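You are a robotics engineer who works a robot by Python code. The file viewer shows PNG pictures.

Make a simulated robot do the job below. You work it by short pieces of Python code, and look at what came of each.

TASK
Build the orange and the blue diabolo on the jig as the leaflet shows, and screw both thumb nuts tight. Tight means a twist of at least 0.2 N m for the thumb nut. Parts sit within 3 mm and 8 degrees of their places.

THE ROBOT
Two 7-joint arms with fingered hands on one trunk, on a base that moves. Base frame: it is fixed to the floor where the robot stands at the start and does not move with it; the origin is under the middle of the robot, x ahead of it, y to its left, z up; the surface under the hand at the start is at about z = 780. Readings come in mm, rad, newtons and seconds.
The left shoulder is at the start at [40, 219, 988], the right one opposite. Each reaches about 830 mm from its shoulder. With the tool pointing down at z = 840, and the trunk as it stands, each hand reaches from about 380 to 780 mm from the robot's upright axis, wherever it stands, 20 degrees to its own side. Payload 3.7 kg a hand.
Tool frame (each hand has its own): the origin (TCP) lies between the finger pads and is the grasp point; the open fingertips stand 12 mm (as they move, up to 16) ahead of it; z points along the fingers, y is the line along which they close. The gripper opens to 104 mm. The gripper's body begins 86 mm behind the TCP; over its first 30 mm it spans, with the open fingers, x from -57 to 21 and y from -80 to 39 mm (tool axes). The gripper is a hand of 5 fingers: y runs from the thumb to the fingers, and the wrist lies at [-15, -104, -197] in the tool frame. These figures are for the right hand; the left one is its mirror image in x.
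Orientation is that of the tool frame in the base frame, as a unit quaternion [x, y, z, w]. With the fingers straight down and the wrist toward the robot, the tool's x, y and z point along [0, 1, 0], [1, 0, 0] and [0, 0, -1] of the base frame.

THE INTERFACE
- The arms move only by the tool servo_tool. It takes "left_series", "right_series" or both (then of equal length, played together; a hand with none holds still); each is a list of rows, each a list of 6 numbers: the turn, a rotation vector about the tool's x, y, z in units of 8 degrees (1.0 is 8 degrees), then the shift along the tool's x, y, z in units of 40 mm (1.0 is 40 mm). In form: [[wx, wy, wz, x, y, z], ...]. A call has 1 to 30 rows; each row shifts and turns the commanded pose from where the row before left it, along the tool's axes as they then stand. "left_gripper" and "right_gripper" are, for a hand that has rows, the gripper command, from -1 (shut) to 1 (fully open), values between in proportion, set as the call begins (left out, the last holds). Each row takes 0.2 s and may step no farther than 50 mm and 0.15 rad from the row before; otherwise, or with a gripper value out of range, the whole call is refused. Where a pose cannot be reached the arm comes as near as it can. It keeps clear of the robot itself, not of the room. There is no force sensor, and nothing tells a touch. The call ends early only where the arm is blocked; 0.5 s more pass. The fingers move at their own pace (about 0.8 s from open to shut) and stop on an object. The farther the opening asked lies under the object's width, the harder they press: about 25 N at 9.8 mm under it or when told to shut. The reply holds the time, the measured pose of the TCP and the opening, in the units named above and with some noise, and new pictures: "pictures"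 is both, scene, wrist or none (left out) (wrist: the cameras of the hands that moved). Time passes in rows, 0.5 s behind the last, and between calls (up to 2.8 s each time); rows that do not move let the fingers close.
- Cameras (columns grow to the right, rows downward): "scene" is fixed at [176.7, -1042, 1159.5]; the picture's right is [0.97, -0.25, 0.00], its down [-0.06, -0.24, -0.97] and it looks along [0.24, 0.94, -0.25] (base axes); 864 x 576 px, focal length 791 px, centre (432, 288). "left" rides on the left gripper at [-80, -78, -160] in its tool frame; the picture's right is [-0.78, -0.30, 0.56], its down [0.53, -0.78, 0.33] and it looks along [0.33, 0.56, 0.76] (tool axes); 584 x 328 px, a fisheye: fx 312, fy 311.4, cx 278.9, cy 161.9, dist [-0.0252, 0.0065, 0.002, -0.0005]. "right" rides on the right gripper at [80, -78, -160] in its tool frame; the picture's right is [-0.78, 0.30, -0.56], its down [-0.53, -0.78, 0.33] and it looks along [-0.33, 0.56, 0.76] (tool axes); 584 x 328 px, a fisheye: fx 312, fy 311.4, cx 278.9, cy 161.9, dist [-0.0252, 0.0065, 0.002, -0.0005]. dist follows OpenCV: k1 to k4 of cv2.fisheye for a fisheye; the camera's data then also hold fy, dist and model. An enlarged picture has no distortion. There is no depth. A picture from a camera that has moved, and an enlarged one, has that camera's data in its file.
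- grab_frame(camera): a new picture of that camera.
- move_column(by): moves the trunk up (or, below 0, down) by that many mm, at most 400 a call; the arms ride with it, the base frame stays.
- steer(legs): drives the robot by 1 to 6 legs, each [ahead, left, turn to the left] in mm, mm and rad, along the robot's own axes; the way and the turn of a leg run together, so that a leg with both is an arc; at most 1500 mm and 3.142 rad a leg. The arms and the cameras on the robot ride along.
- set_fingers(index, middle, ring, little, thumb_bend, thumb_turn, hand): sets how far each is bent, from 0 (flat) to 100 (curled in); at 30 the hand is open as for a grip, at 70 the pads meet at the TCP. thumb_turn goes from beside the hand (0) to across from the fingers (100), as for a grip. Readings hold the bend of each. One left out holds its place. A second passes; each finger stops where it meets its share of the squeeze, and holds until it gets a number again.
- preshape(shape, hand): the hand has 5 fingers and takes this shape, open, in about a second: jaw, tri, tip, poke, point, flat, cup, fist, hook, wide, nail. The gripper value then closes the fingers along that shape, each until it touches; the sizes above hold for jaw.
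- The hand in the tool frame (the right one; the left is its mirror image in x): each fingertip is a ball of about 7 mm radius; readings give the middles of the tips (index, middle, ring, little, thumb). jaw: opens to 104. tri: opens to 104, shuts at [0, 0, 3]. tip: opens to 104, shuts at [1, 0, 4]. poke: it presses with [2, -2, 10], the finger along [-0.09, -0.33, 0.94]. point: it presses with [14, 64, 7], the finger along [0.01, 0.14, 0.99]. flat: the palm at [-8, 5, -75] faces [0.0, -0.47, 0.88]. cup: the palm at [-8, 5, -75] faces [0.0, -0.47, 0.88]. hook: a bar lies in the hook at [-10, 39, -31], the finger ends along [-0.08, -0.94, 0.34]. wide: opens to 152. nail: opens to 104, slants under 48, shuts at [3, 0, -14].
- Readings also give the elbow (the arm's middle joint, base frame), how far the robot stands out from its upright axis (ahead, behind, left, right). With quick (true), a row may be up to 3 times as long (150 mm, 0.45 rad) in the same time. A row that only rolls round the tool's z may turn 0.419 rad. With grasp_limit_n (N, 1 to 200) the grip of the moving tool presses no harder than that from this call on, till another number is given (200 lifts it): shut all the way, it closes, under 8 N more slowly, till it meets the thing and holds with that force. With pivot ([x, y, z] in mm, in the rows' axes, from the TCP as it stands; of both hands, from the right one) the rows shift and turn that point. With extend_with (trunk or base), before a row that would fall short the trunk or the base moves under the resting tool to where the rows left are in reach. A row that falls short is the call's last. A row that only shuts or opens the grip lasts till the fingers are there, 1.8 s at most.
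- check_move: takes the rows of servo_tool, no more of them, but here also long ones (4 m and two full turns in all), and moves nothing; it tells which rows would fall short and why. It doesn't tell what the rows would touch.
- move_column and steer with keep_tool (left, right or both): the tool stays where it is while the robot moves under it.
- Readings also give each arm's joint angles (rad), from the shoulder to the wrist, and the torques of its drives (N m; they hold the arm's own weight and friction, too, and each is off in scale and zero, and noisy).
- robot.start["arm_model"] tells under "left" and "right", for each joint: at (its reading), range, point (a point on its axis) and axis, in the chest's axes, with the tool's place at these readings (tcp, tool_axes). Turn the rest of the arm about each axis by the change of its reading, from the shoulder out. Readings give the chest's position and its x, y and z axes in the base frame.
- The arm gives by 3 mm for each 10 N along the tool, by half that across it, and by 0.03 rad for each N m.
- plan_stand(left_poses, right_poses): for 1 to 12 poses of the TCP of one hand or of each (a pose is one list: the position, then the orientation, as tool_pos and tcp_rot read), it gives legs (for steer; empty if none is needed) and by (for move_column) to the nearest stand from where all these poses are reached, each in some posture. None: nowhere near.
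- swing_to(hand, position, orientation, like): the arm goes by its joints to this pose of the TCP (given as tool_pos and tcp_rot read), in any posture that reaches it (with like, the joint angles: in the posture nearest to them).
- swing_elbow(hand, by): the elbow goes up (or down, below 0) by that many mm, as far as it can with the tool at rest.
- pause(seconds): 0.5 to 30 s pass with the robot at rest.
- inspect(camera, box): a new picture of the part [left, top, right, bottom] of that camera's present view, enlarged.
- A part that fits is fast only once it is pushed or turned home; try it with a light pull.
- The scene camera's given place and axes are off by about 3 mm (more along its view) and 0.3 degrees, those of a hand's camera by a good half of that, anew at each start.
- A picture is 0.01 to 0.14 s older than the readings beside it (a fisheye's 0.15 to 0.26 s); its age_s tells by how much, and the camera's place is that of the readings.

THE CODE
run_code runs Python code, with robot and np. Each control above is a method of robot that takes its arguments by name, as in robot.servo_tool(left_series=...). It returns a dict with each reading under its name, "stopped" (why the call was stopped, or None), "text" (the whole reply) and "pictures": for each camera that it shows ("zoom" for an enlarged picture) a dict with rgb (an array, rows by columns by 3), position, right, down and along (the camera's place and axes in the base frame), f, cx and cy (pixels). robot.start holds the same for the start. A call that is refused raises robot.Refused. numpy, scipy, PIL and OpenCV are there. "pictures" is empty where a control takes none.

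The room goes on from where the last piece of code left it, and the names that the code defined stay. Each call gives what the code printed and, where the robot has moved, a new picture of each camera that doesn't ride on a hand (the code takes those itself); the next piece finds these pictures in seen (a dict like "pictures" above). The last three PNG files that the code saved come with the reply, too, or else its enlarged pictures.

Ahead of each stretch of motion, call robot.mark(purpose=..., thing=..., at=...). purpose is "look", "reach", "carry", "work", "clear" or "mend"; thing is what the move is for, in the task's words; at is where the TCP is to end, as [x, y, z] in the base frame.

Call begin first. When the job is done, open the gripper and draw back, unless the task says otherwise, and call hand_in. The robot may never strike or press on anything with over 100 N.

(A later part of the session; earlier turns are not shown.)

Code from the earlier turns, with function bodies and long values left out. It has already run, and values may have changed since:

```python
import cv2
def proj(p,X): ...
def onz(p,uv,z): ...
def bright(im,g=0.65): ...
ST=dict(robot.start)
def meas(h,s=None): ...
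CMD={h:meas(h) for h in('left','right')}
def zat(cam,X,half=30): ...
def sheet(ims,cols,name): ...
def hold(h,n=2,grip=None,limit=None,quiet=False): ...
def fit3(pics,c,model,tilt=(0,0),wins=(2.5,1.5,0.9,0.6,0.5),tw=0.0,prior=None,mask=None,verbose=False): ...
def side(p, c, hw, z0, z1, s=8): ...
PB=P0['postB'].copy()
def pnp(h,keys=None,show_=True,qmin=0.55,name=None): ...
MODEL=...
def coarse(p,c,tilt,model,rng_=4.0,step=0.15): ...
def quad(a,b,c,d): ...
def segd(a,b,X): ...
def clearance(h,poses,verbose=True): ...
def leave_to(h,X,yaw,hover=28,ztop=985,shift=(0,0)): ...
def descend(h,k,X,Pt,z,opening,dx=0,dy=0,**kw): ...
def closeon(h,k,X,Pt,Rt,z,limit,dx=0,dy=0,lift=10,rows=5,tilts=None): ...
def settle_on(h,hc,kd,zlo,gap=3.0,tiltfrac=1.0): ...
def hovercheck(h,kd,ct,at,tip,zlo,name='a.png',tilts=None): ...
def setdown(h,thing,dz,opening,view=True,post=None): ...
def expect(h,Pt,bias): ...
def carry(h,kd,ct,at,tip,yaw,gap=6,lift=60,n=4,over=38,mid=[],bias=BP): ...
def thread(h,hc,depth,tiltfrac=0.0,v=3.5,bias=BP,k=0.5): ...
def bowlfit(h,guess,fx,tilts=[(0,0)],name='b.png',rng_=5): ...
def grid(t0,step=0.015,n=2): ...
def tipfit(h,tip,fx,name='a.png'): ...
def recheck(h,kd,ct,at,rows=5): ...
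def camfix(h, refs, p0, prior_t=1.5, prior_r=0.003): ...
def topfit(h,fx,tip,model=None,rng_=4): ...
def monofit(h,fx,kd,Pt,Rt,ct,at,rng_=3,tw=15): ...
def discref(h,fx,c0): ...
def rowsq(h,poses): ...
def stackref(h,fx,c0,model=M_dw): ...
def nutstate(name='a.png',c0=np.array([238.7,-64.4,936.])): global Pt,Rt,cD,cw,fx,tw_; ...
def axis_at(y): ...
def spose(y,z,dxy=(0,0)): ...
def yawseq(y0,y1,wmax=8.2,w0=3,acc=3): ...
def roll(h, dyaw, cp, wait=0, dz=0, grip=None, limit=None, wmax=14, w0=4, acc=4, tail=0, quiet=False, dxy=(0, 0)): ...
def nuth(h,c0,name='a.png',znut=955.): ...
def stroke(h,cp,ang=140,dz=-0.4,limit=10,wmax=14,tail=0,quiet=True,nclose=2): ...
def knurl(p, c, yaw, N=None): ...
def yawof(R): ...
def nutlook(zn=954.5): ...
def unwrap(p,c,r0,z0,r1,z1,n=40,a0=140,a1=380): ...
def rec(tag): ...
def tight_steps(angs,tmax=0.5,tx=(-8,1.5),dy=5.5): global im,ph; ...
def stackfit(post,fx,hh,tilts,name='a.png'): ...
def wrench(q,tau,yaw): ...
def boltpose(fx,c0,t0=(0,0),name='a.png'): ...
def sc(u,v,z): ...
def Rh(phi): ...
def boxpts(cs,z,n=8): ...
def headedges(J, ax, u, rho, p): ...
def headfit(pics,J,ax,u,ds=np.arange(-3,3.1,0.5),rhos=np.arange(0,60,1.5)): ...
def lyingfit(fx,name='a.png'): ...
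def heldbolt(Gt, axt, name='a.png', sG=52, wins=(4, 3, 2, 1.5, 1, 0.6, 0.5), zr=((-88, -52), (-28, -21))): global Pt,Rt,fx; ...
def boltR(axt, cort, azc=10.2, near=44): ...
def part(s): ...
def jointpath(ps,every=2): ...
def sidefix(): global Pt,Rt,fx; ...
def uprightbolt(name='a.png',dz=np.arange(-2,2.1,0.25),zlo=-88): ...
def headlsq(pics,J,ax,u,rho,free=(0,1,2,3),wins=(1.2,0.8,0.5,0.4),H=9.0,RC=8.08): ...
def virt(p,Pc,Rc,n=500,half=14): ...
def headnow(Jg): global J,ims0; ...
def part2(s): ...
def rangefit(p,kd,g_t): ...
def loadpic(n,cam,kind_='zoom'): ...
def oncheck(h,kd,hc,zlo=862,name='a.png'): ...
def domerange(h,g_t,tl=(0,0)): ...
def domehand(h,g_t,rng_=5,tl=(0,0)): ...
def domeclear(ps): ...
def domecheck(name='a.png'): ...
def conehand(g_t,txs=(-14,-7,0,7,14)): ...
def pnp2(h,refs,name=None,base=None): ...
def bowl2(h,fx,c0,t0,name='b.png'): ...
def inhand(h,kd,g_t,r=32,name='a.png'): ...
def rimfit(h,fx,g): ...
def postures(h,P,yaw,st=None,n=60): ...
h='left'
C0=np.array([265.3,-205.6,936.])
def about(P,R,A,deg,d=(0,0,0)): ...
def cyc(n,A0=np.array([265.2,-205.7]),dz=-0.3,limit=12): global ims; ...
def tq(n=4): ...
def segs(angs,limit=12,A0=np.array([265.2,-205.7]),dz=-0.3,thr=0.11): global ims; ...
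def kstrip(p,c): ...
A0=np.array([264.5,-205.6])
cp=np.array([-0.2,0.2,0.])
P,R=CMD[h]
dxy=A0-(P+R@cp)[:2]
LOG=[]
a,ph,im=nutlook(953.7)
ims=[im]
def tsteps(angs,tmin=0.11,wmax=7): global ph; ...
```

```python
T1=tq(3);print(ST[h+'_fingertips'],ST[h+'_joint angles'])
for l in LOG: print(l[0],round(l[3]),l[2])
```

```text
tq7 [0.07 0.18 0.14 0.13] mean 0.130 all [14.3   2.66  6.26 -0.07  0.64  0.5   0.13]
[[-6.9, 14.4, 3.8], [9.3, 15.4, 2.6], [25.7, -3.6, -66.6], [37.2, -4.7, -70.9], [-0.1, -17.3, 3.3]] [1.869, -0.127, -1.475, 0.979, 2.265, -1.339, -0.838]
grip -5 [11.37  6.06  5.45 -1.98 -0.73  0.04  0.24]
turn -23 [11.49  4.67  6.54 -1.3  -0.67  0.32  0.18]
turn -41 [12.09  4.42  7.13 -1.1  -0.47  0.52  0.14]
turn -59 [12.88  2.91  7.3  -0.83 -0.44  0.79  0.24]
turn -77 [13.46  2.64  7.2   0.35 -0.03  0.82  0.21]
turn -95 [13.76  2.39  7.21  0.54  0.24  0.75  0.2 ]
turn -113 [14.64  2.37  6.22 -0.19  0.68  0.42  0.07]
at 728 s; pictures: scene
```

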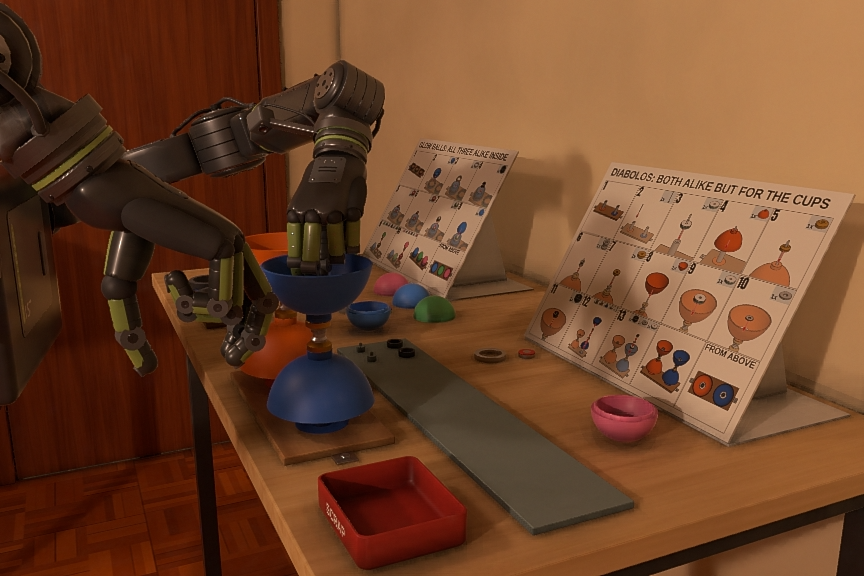

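```python
A0=np.array([264.6,-205.8]);cp=np.array([-0.5,0.2,0.])
P,R=CMD[h];dxy=A0-(P+R@cp)[:2]
roll(h,-15-yawof(R),cp,wait=3,grip=36,wmax=13,dxy=dxy,dz=0.1,quiet=True)
rec('open');print(ST[h+'_joint torques']);a,im0,p,c=nuth(h,C0,None,953.4)
hold(h,2,grip=0,limit=12,quiet=True)
hold(h,2,grip=3,limit=200);print(ST[h+'_fingertips'],ST[h+'_joint torques'])
rec('grip');a,ph,im=nutlook(953.5);ims=[im]
tsteps([10,10],tmin=0.03,wmax=5)
```

```text
[10.43, 5.64, 5.07, -2.67, -0.75, 0.22, 0.19]
disc [ 264.32 -205.56  936.  ] [0.67] nut top over disc 16.85 [0.54] side 0.37 nut in tool [-0.01 -0.94 -2.53] w 35.1 tq7 0.19
left t 734.5 pos [ 264.4 -206.   949.6] err [-0.14 -0.73 -0.4 ] rot err deg [-0.18 -0.14 -0.53] yaw -15.5 w 15.6 q [2.232, -0.155, -1.728, 1.452, 1.618, -1.248, 1.386] elb [134.2, 129.4, 1180.2] chest z 988.4
[[-9.1, 14.3, 3.9], [9.2, 16.4, 3.3], [25.1, -6.8, -63.8], [35.7, -7.6, -69.5], [0.2, -17.2, 3.1]] [10.98, 6.69, 5.24, -2.58, -0.69, 0.08, 0.2]
disc [ 265.23 -205.17  936.  ] [0.59] nut top over disc 17.49 [0.49] side 0.22 nut in tool [ 0.12 -0.05 -3.82] w 15.6 tq7 0.2
   phase 5.2
yaw -25 err [ 0.67 -0.74 -0.3 ] tq [11.42, 5.56, 6.61, -1.75, -0.67, 0.37, 0.12] [-9.6, 13.7, 4.4] [8.6, 15.0, 3.4] [-1.9, -16.1, 3.1]
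disc [ 264.92 -205.74  936.  ] [0.6] nut top over disc 17.08 [0.47] side 0.32 nut in tool [-0.83 -0.44 -3.2 ] w 14.6 tq7 0.12
   phase -3.4
   LAG 6.4 of 10
yaw -35 err [-0.12  1.18 -0.3 ] tq [11.75, 4.99, 6.82, -2.01, -0.58, 0.57, 0.09] [-11.0, 14.1, 5.0] [9.2, 14.5, 3.3] [-2.0, -16.9, 3.5]
disc [ 262.84 -205.81  936.  ] [0.49] nut top over disc 19.47 [0.53] side 0.00 nut in tool [-2.06 -1.09 -5.64] w 14.0 tq7 0.09
   phase -0.9
   LAG 2.5 of 10
at 737 s; pictures: scene, a.png
```

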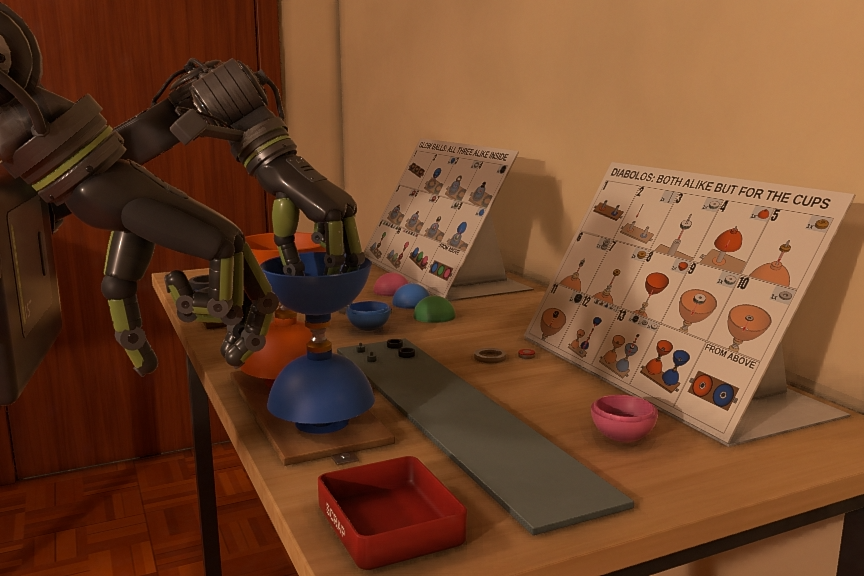

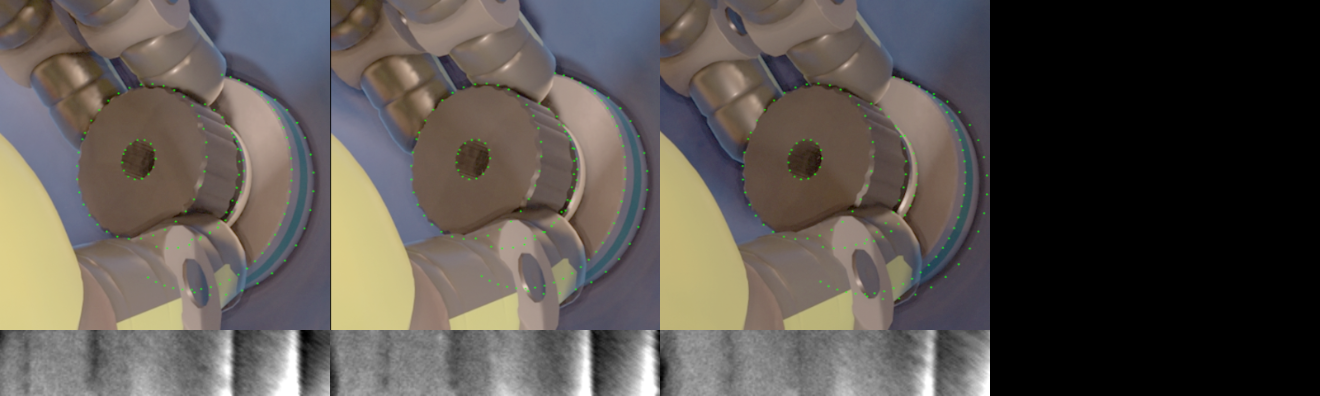

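```python
tsteps([9,9],tmin=0.02,wmax=5)
```

```text
yaw -44 err [-0.1 -0.3  0.6] tq [12.18, 4.12, 6.74, -1.51, -0.72, 0.51, 0.14] [-7.4, 14.7, 3.7] [9.4, 15.1, 3.2] [-1.5, -17.7, 2.9]
disc [ 262.73 -206.63  936.  ] [0.46] nut top over disc 19.62 [0.52] side 0.04 nut in tool [-1.48 -0.98 -5.34] w 14.7 tq7 0.14
   phase -0.4
   LAG 0.5 of 9
yaw -53 err [0.52 0.54 0.8 ] tq [12.86, 3.87, 7.21, -1.12, -0.79, 0.67, 0.09] [-5.6, 15.3, 4.1] [10.0, 15.0, 3.0] [-1.5, -17.7, 2.9]
disc [ 265.81 -204.84  936.  ] [0.57] nut top over disc 16.99 [0.5] side 0.26 nut in tool [ 0.72 -0.37 -3.11] w 14.8 tq7 0.09
   phase 1.7
   LAG 2.1 of 9
at 739 s; pictures: scene, a.png
```

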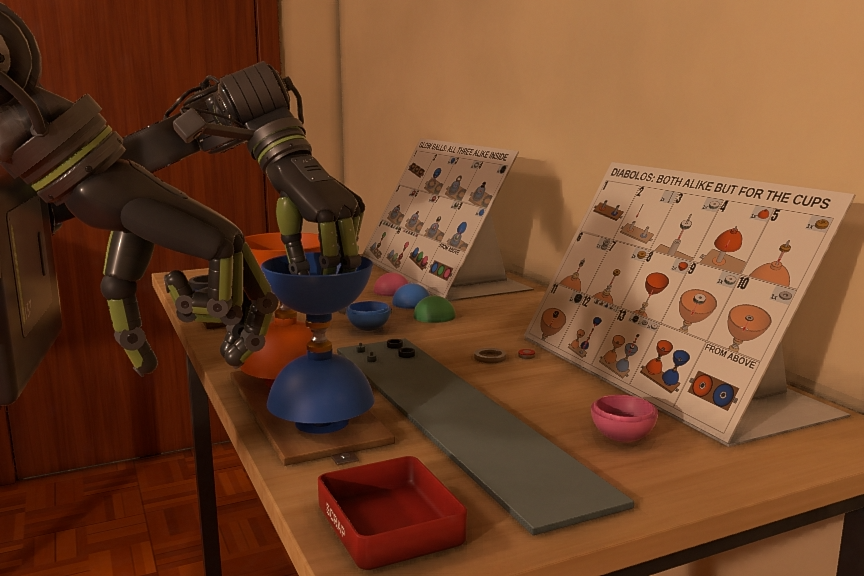

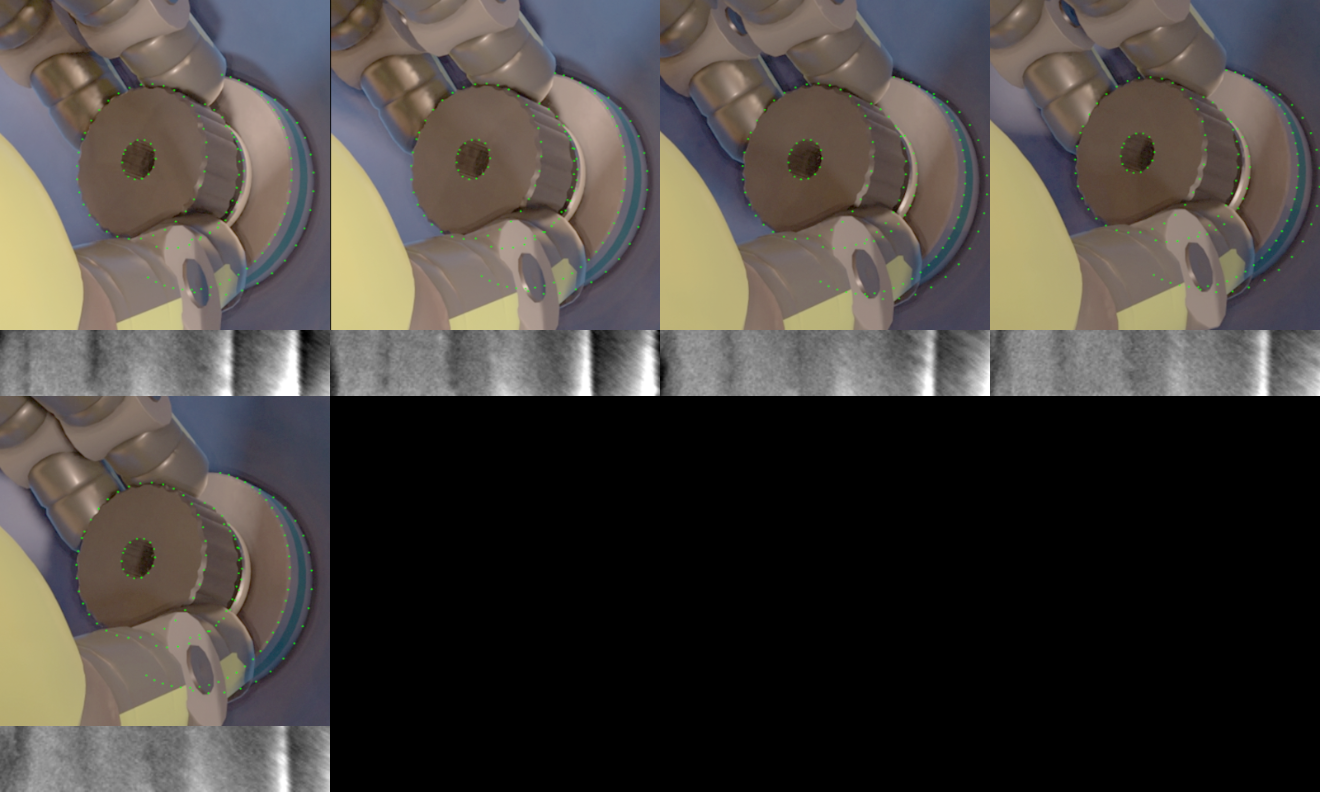

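```python
tsteps([9],tmin=0.02,wmax=5);T2=tq(2)
```

```text
yaw -62 err [ 2.15 -0.11 -0.6 ] tq [12.02, 3.07, 6.54, -0.34, -0.33, 0.53, 0.01] [-5.6, 15.3, 4.1] [10.0, 15.0, 3.0] [-0.2, -17.1, 3.4]
disc [ 266.64 -204.29  936.  ] [0.56] nut top over disc 17.47 [0.56] side 0.13 nut in tool [ 0.92 -0.65 -4.07] w 14.7 tq7 0.01
   phase -0.5
   LAG -2.2 of 9
stop
tq7 [0.01 0.07 0.02] mean 0.033 all [12.32  3.23  6.25 -0.53 -0.4   0.54  0.03]
at 741 s; pictures: scene, a.png
```

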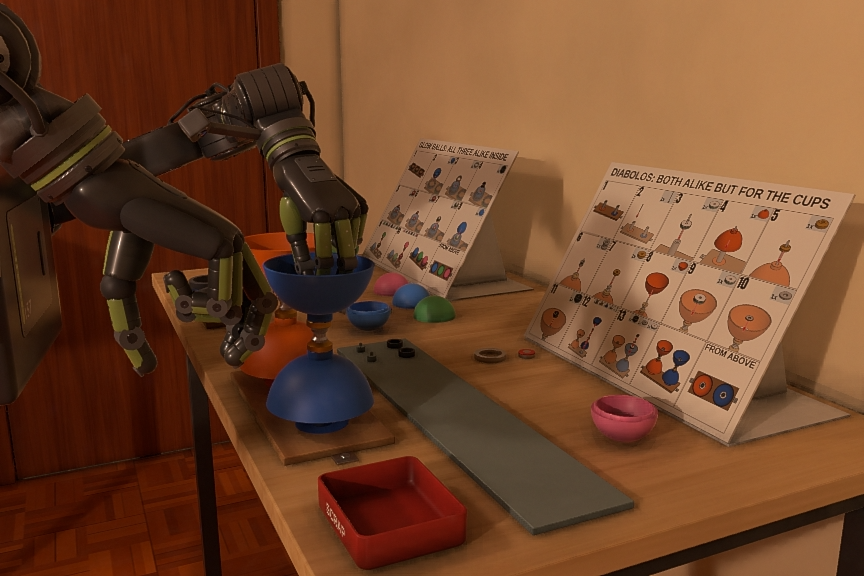

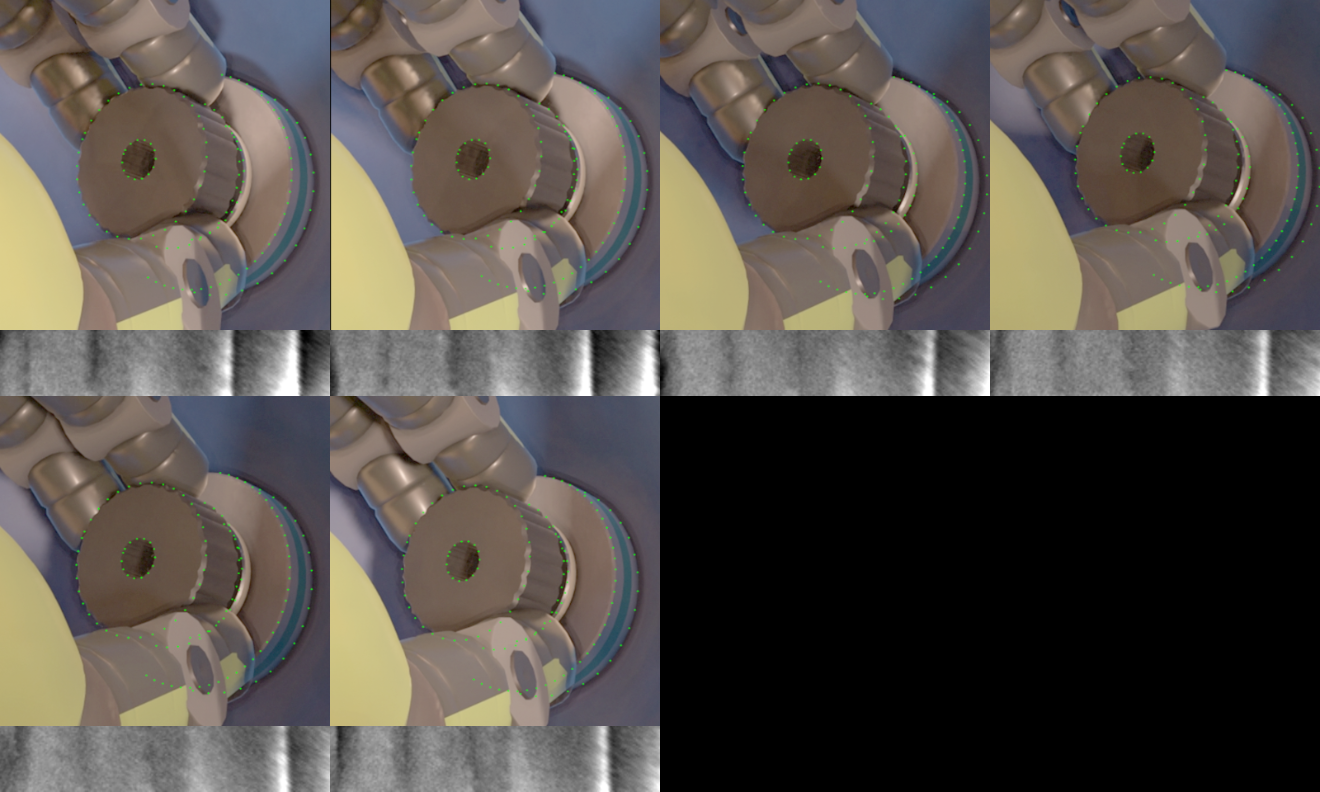

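```python
tsteps([7],tmin=0.02,wmax=4);T3=tq(2)
```

```text
yaw -69 err [-0.7   0.73  0.3 ] tq [12.9, 2.74, 7.34, -0.65, -0.07, 0.6, 0.03] [-8.3, 13.4, 4.3] [9.2, 15.3, 2.8] [2.0, -16.3, 2.4]
disc [ 266.38 -204.96  936.  ] [0.61] nut top over disc 17.55 [0.54] side 0.12 nut in tool [ 1.55 -0.1  -3.76] w 14.2 tq7 0.03
   phase -6.8
   LAG 8.7 of 7
tq7 [0.03 0.05 0.02] mean 0.033 all [13.23  2.96  7.19 -0.63 -0.19  0.68  0.03]
at 742 s; pictures: scene, a.png
```

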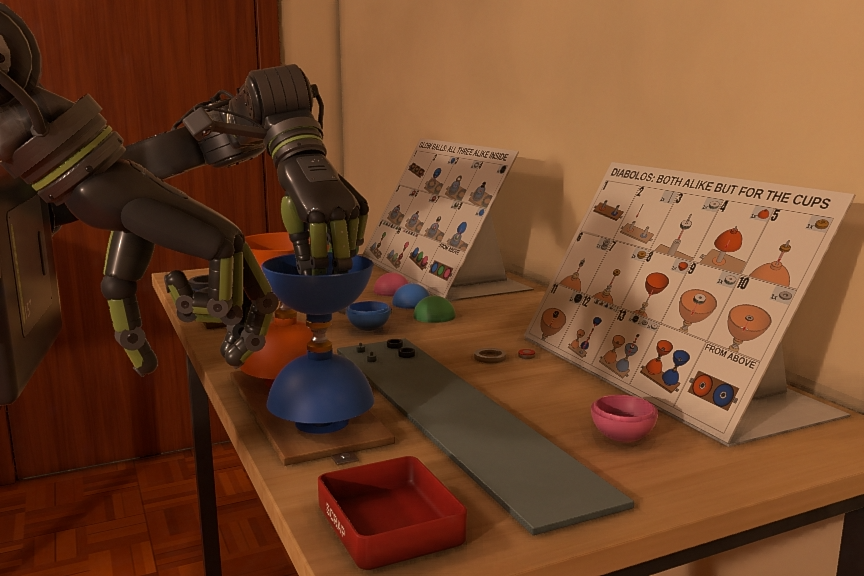

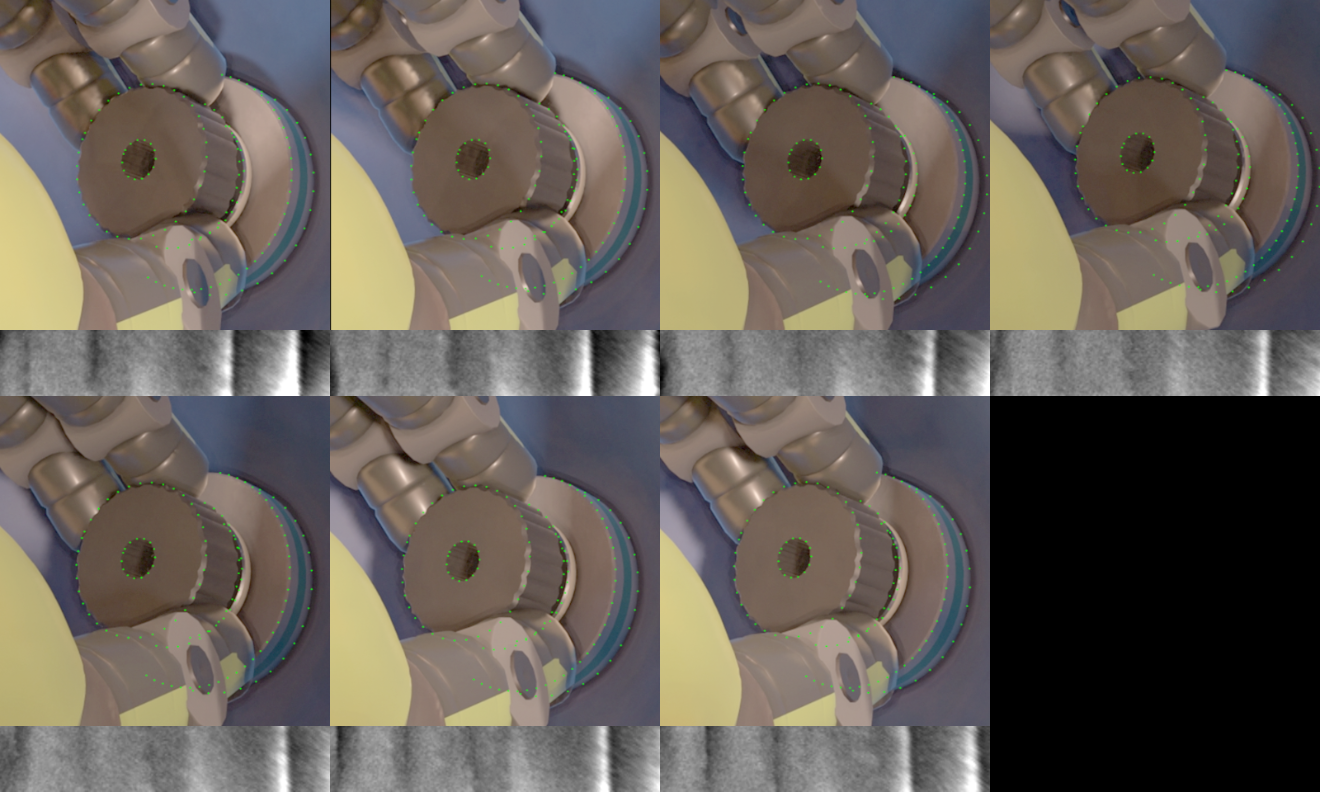

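```python
tsteps([8,8],tmin=-0.04,wmax=4);T4=tq(2)
```

```text
yaw -77 err [-0.34  1.09  0.1 ] tq [12.92, 2.35, 6.65, 0.22, -0.23, 0.66, -0.05] [-8.3, 13.4, 4.3] [9.6, 15.0, 2.9] [0.0, -16.9, 3.3]
disc [ 265.97 -205.01  936.  ] [0.51] nut top over disc 17.13 [0.56] side 0.24 nut in tool [ 0.83 -0.18 -3.05] w 14.2 tq7 -0.05
   phase -0.9
   LAG 5.9 of 8
stop
tq7 [-0.05  0.08  0.02] mean 0.017 all [13.3   2.58  6.87  0.1  -0.14  0.68  0.02]
at 744 s; pictures: scene, a.png
```

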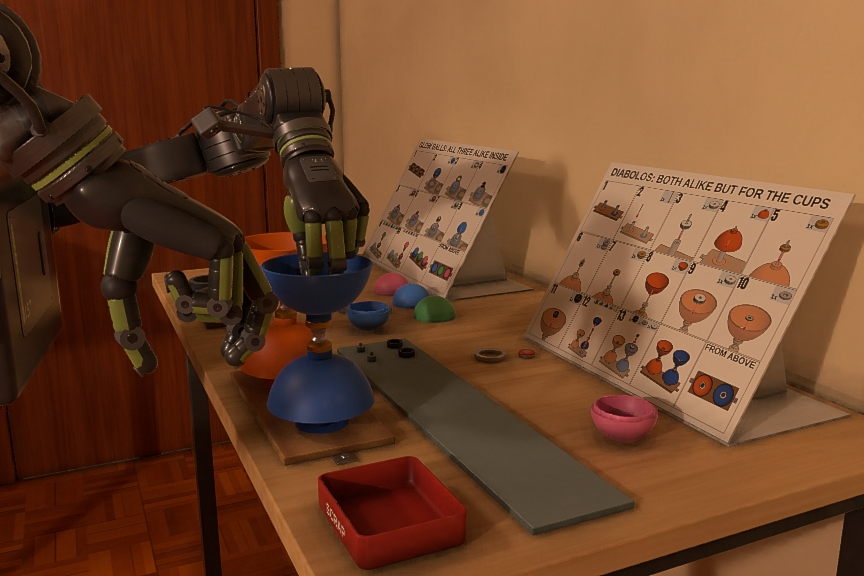

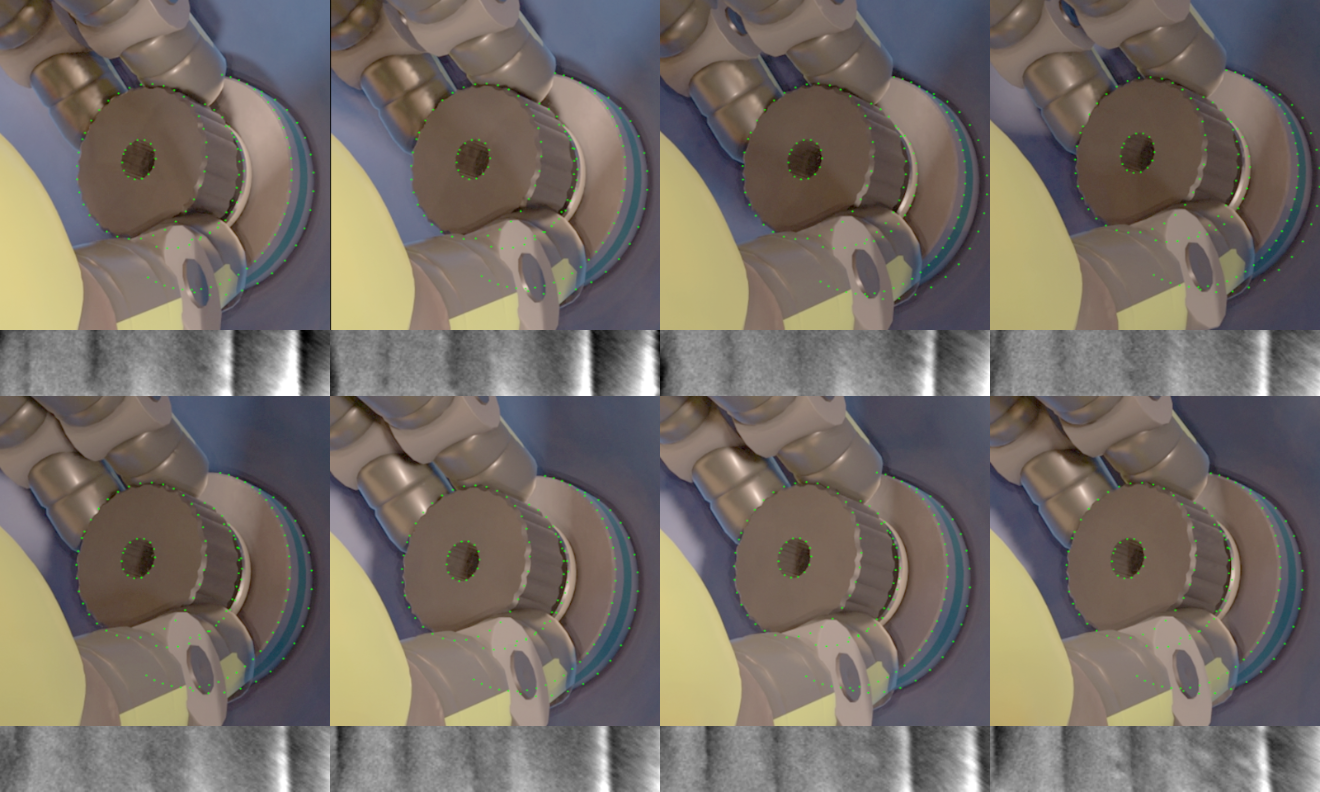

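```python
from scipy.ndimage import gaussian_filter as g2
def topmap(n=3):
    out=[]
    for i in range(n):
        Pt,Rt,fx=pnp(h,show_=False)
        p=fx(zat(h,C0+[0,0,17],17));g=np.r_[C0[:2],953.5];u,s=coarse(p,g,(0,0),MODEL['nut'],4,0.1)
        c,t,q2=fit3([p],onz(p,u,953.5),MODEL['nut'],prior=[.02,.02,100,100,100],wins=(1,.7,.5,.4))
        s_=np.linspace(-14,14,420);X=c+np.stack([s_[None]+0*s_[:,None],-s_[:,None]+0*s_[None],0*s_[None]+0*s_[:,None]],-1)
        uv=proj(p,X).astype(np.float32);out.append(cv2.remap(p['rgb'],uv[...,0]-.5,uv[...,1]-.5,cv2.INTER_CUBIC).astype(float).mean(2))
    return np.mean(out,0),p
def hp(m,k=25): 
    d=g2(m,1.5)-g2(m,30);return np.repeat(np.clip(d*k+128,0,255).astype(np.uint8)[...,None],3,2)
m77,p77=topmap(4)
def hpim(x):
    m=x[:400,:400].astype(float);m=(m[...,0]+m[...,2])/2;return hp(m,14)
sheet([hp(m77),cv2.resize(bright(p77['rgb']),(420,420))]+[hpim(x) for x in ims[-6:]],4,'a.png')
```

```text
at 744 s; pictures: a.png
```

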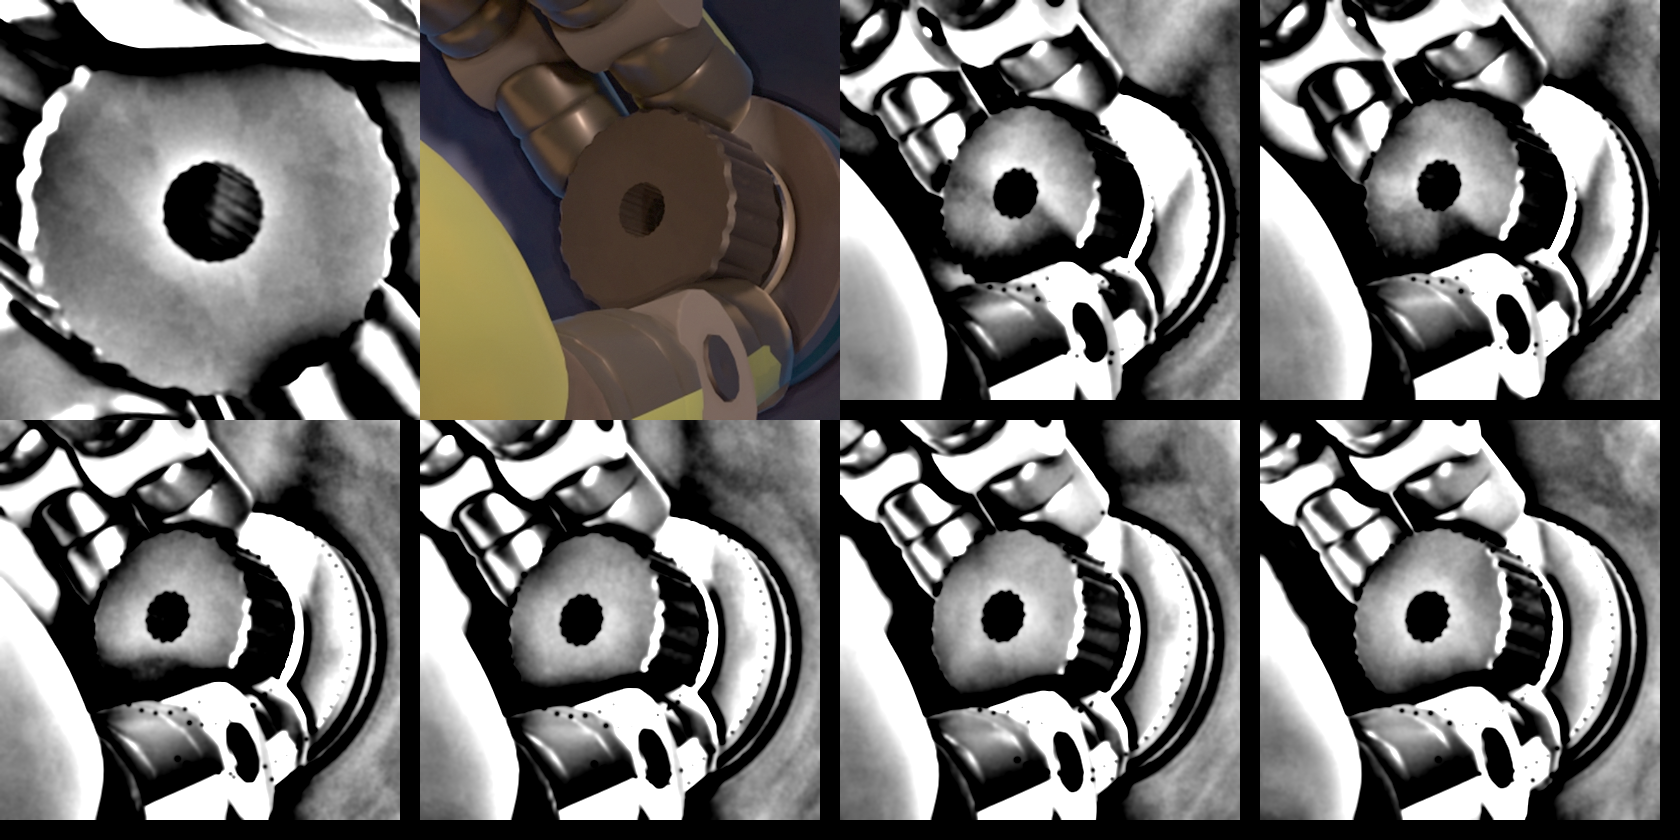

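```python
def polar(m):
    r=np.linspace(4.6,11,40);a=np.radians(np.arange(0,360,0.5));s=419/28
    u=(209.5+s*r[:,None]*np.cos(a)[None]).astype(np.float32);v=(209.5-s*r[:,None]*np.sin(a)[None]).astype(np.float32)
    x=cv2.remap(m.astype(np.float32),u,v,cv2.INTER_LINEAR);d=g2(x,(1,2),mode=('nearest','wrap'))-g2(x,(6,14),mode=('nearest','wrap'))
    return np.where(g2(np.abs(d),3,mode=('nearest','wrap'))>1.0,0,np.clip(d,-1,1))
def rotof(m0,m1):
    a,b=polar(m0),polar(m1);sh=np.arange(-70,31);cc=np.array([(np.roll(a,k,1)*b).sum() for k in sh])/np.sqrt((a*a).sum()*(b*b).sum())
    i=cc.argmax();print('nut turned',sh[i]/2,'deg  cc %.2f'%cc[i],'second %.2f'%cc[np.abs(sh-sh[i])>10].max());return sh[i]/2
m77b,_=topmap(4);rotof(m77,m77b)
tsteps([5],tmin=-0.1,wmax=4);T5=tq(3)
m82,p82=topmap(6);rotof((m77+m77b)/2,m82)
sheet([hp((m77+m77b)/2,40),hp(m82,40),cv2.resize(bright(p82['rgb']),(420,420))],3,'a.png')
```

```text
nut turned 0.0 deg  cc 0.88 second 0.41
yaw -82 err [-0.27  1.33  0.3 ] tq [13.67, 1.8, 7.4, -0.17, -0.01, 0.75, 0.02] [-7.6, 15.0, 3.6] [9.6, 15.0, 2.9] [-0.8, -16.2, 3.3]
disc [ 265.41 -204.81  936.  ] [0.64] nut top over disc 17.09 [0.56] side 0.02 nut in tool [ 0.33 -0.4  -3.35] w 14.2 tq7 0.02
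   phase 0.5
   LAG 1.4 of 5
tq7 [0.02 0.06 0.09 0.09] mean 0.065 all [13.91  2.12  7.26 -0.05 -0.1   0.79  0.06]
nut turned -11.0 deg  cc 0.21 second 0.19
at 746 s; pictures: scene, a.png
```

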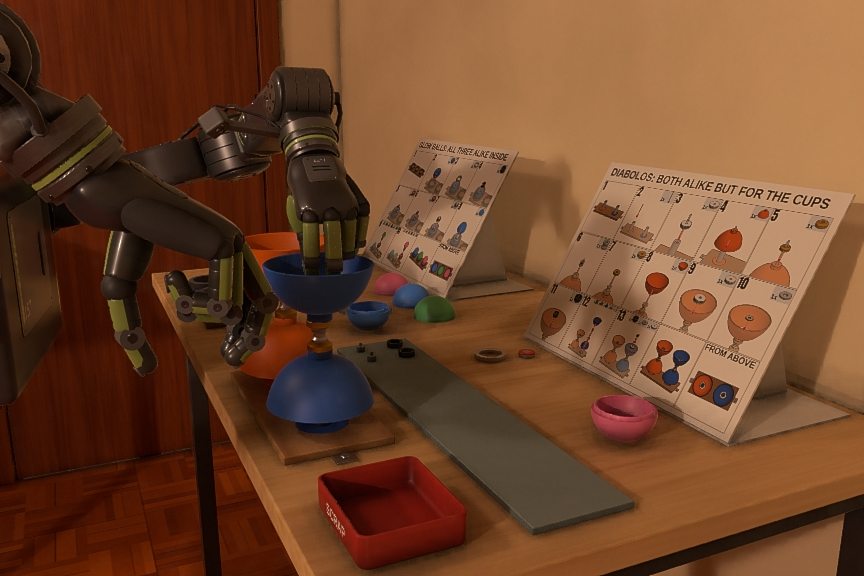

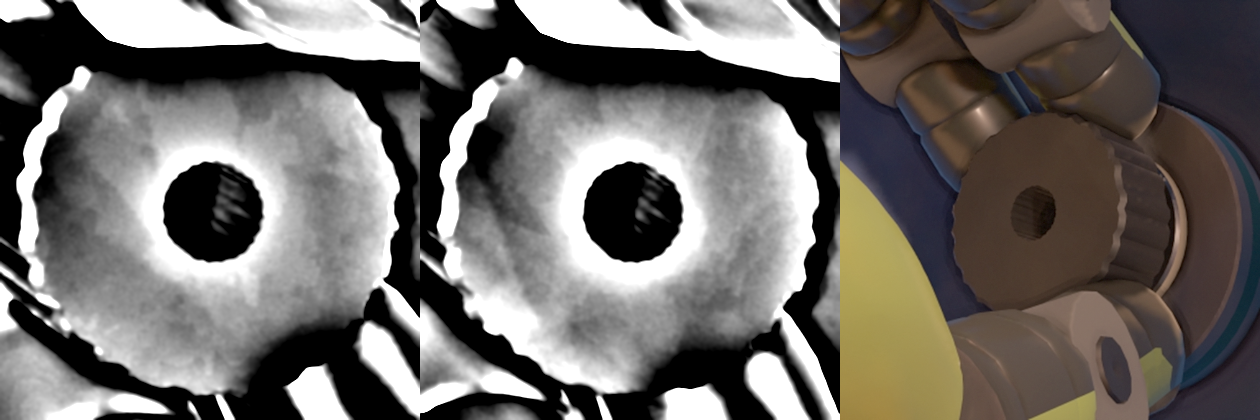

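```python
for i in range(3):
    tsteps([7],tmin=-0.2,wmax=4);T=tq(2);ft=ST[h+'_fingertips']
    if T[6]<-0.03 or abs(ft[4][0])>3.5 or abs(ft[0][1]-ft[1][1])>4: print('enough');break
```

```text
yaw -89 err [0.7  0.19 1.4 ] tq [13.79, 2.05, 7.43, -0.34, 0.09, 0.78, -0.02] [-9.2, 14.8, 4.8] [9.4, 14.7, 4.0] [-0.3, -16.9, 3.2]
disc [ 267.24 -205.23  936.  ] [0.6] nut top over disc 17.60 [0.57] side 0.11 nut in tool [ 1.42 -0.17 -2.98] w 14.2 tq7 -0.02
   phase 0.8
   LAG 0.3 of 7
tq7 [-0.02  0.02  0.01] mean 0.003 all [13.81  2.19  7.25 -0.28  0.06  0.8   0.  ]
yaw -96 err [-0.92 -0.05  0.6 ] tq [13.52, 2.03, 7.02, 0.46, 0.29, 0.89, 0.07] [-8.2, 14.1, 4.4] [11.0, 14.6, 3.2] [-1.8, -16.0, 3.2]
disc [ 266.68 -206.15  936.  ] [0.53] nut top over disc 17.50 [0.62] side 0.01 nut in tool [ 1.7  -0.22 -3.51] w 14.5 tq7 0.07
   phase -6.3
   LAG 7.9 of 7
tq7 [0.07 0.05 0.03] mean 0.050 all [13.87  2.52  6.89  0.3   0.25  0.85  0.05]
yaw -103 err [-1.23  0.32  0.5 ] tq [13.99, 2.63, 6.39, -0.73, -0.06, 0.89, -0.05] [-7.8, 12.4, 4.6] [10.3, 15.8, 2.7] [0.3, -16.0, 3.1]
disc [ 266.67 -205.71  936.  ] [0.56] nut top over disc 17.36 [0.6] side 0.18 nut in tool [ 1.88 -0.23 -3.49] w 14.7 tq7 -0.05
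   phase -4.9
   LAG 1.4 of 7
tq7 [-0.05 -0.02 -0.07] mean -0.047 all [13.6   2.92  6.13 -0.33 -0.01  0.8  -0.05]
enough
at 752 s; pictures: scene, a.png
```

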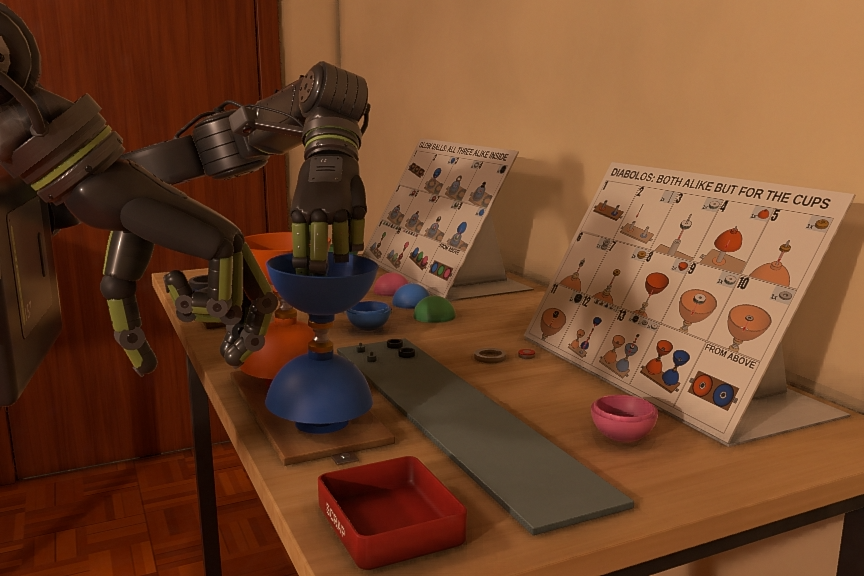

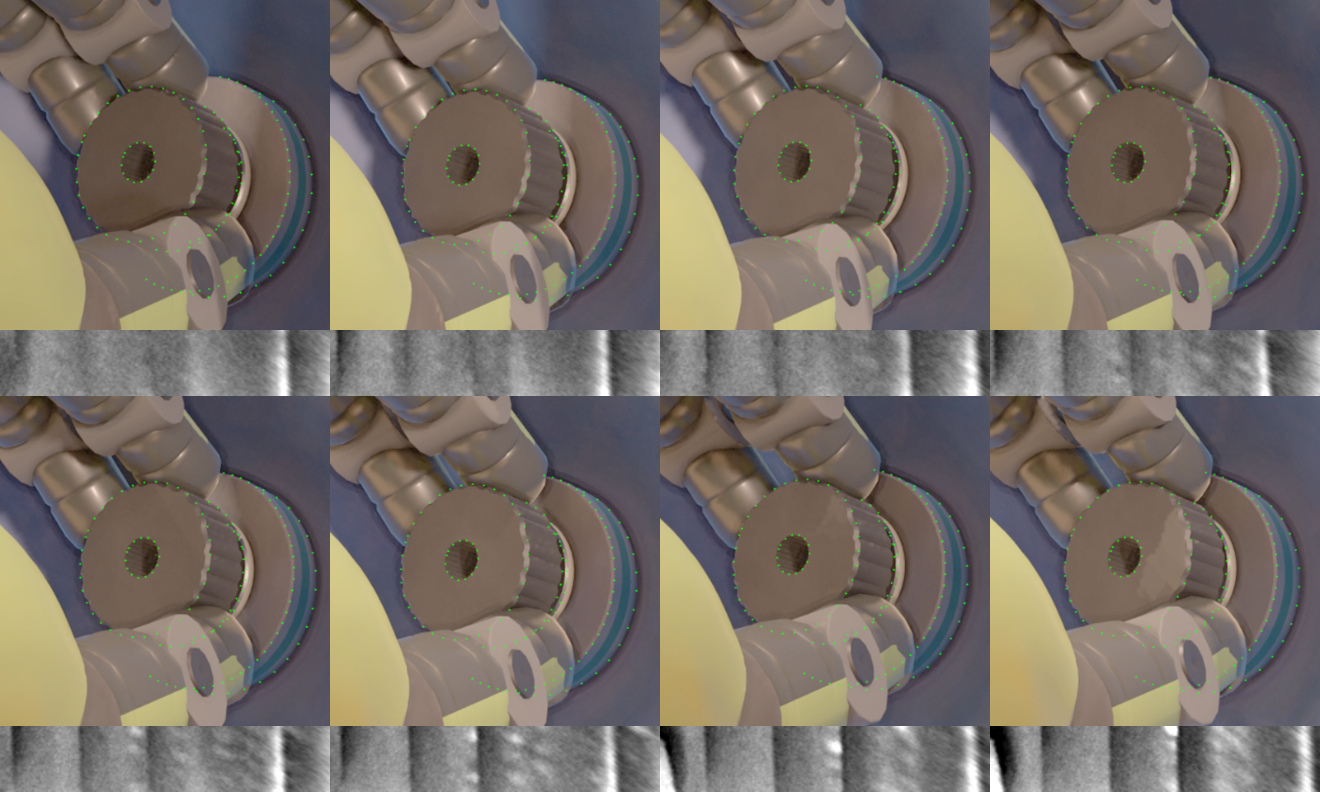

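```python
Pt,Rt,fx=pnp(h)
c,t=stackfit(PB,fx,h,grid((0,0),0.02,3))
a,ph,im=nutlook(953.7)
sheet([side(zat('scene',PB+[0,0,-25],60),PB+[0,0,-25],70,785,870,7),im],2,'b.png')
```

```text
pnp [] true TCP [ 265.05 -205.44  950.24] -cmd [-0.08  0.27  0.24] sd [2. 2. 2.] rot [0. 0. 0.] res None
rim centre [ 272.73 -207.39  975.12] tilt deg [0.45 3.61] [0.27, 0.11] foot [ 264.89 -206.42  850.87]
disc [ 270.   -206.06  936.  ] [0.47] nut top over disc 18.12 [0.46] side 0.07 nut in tool [ 4.93 -0.48 -3.86] w 13.9 tq7 -0.07
   phase -3.7
at 752 s; pictures: a.png, b.png
```

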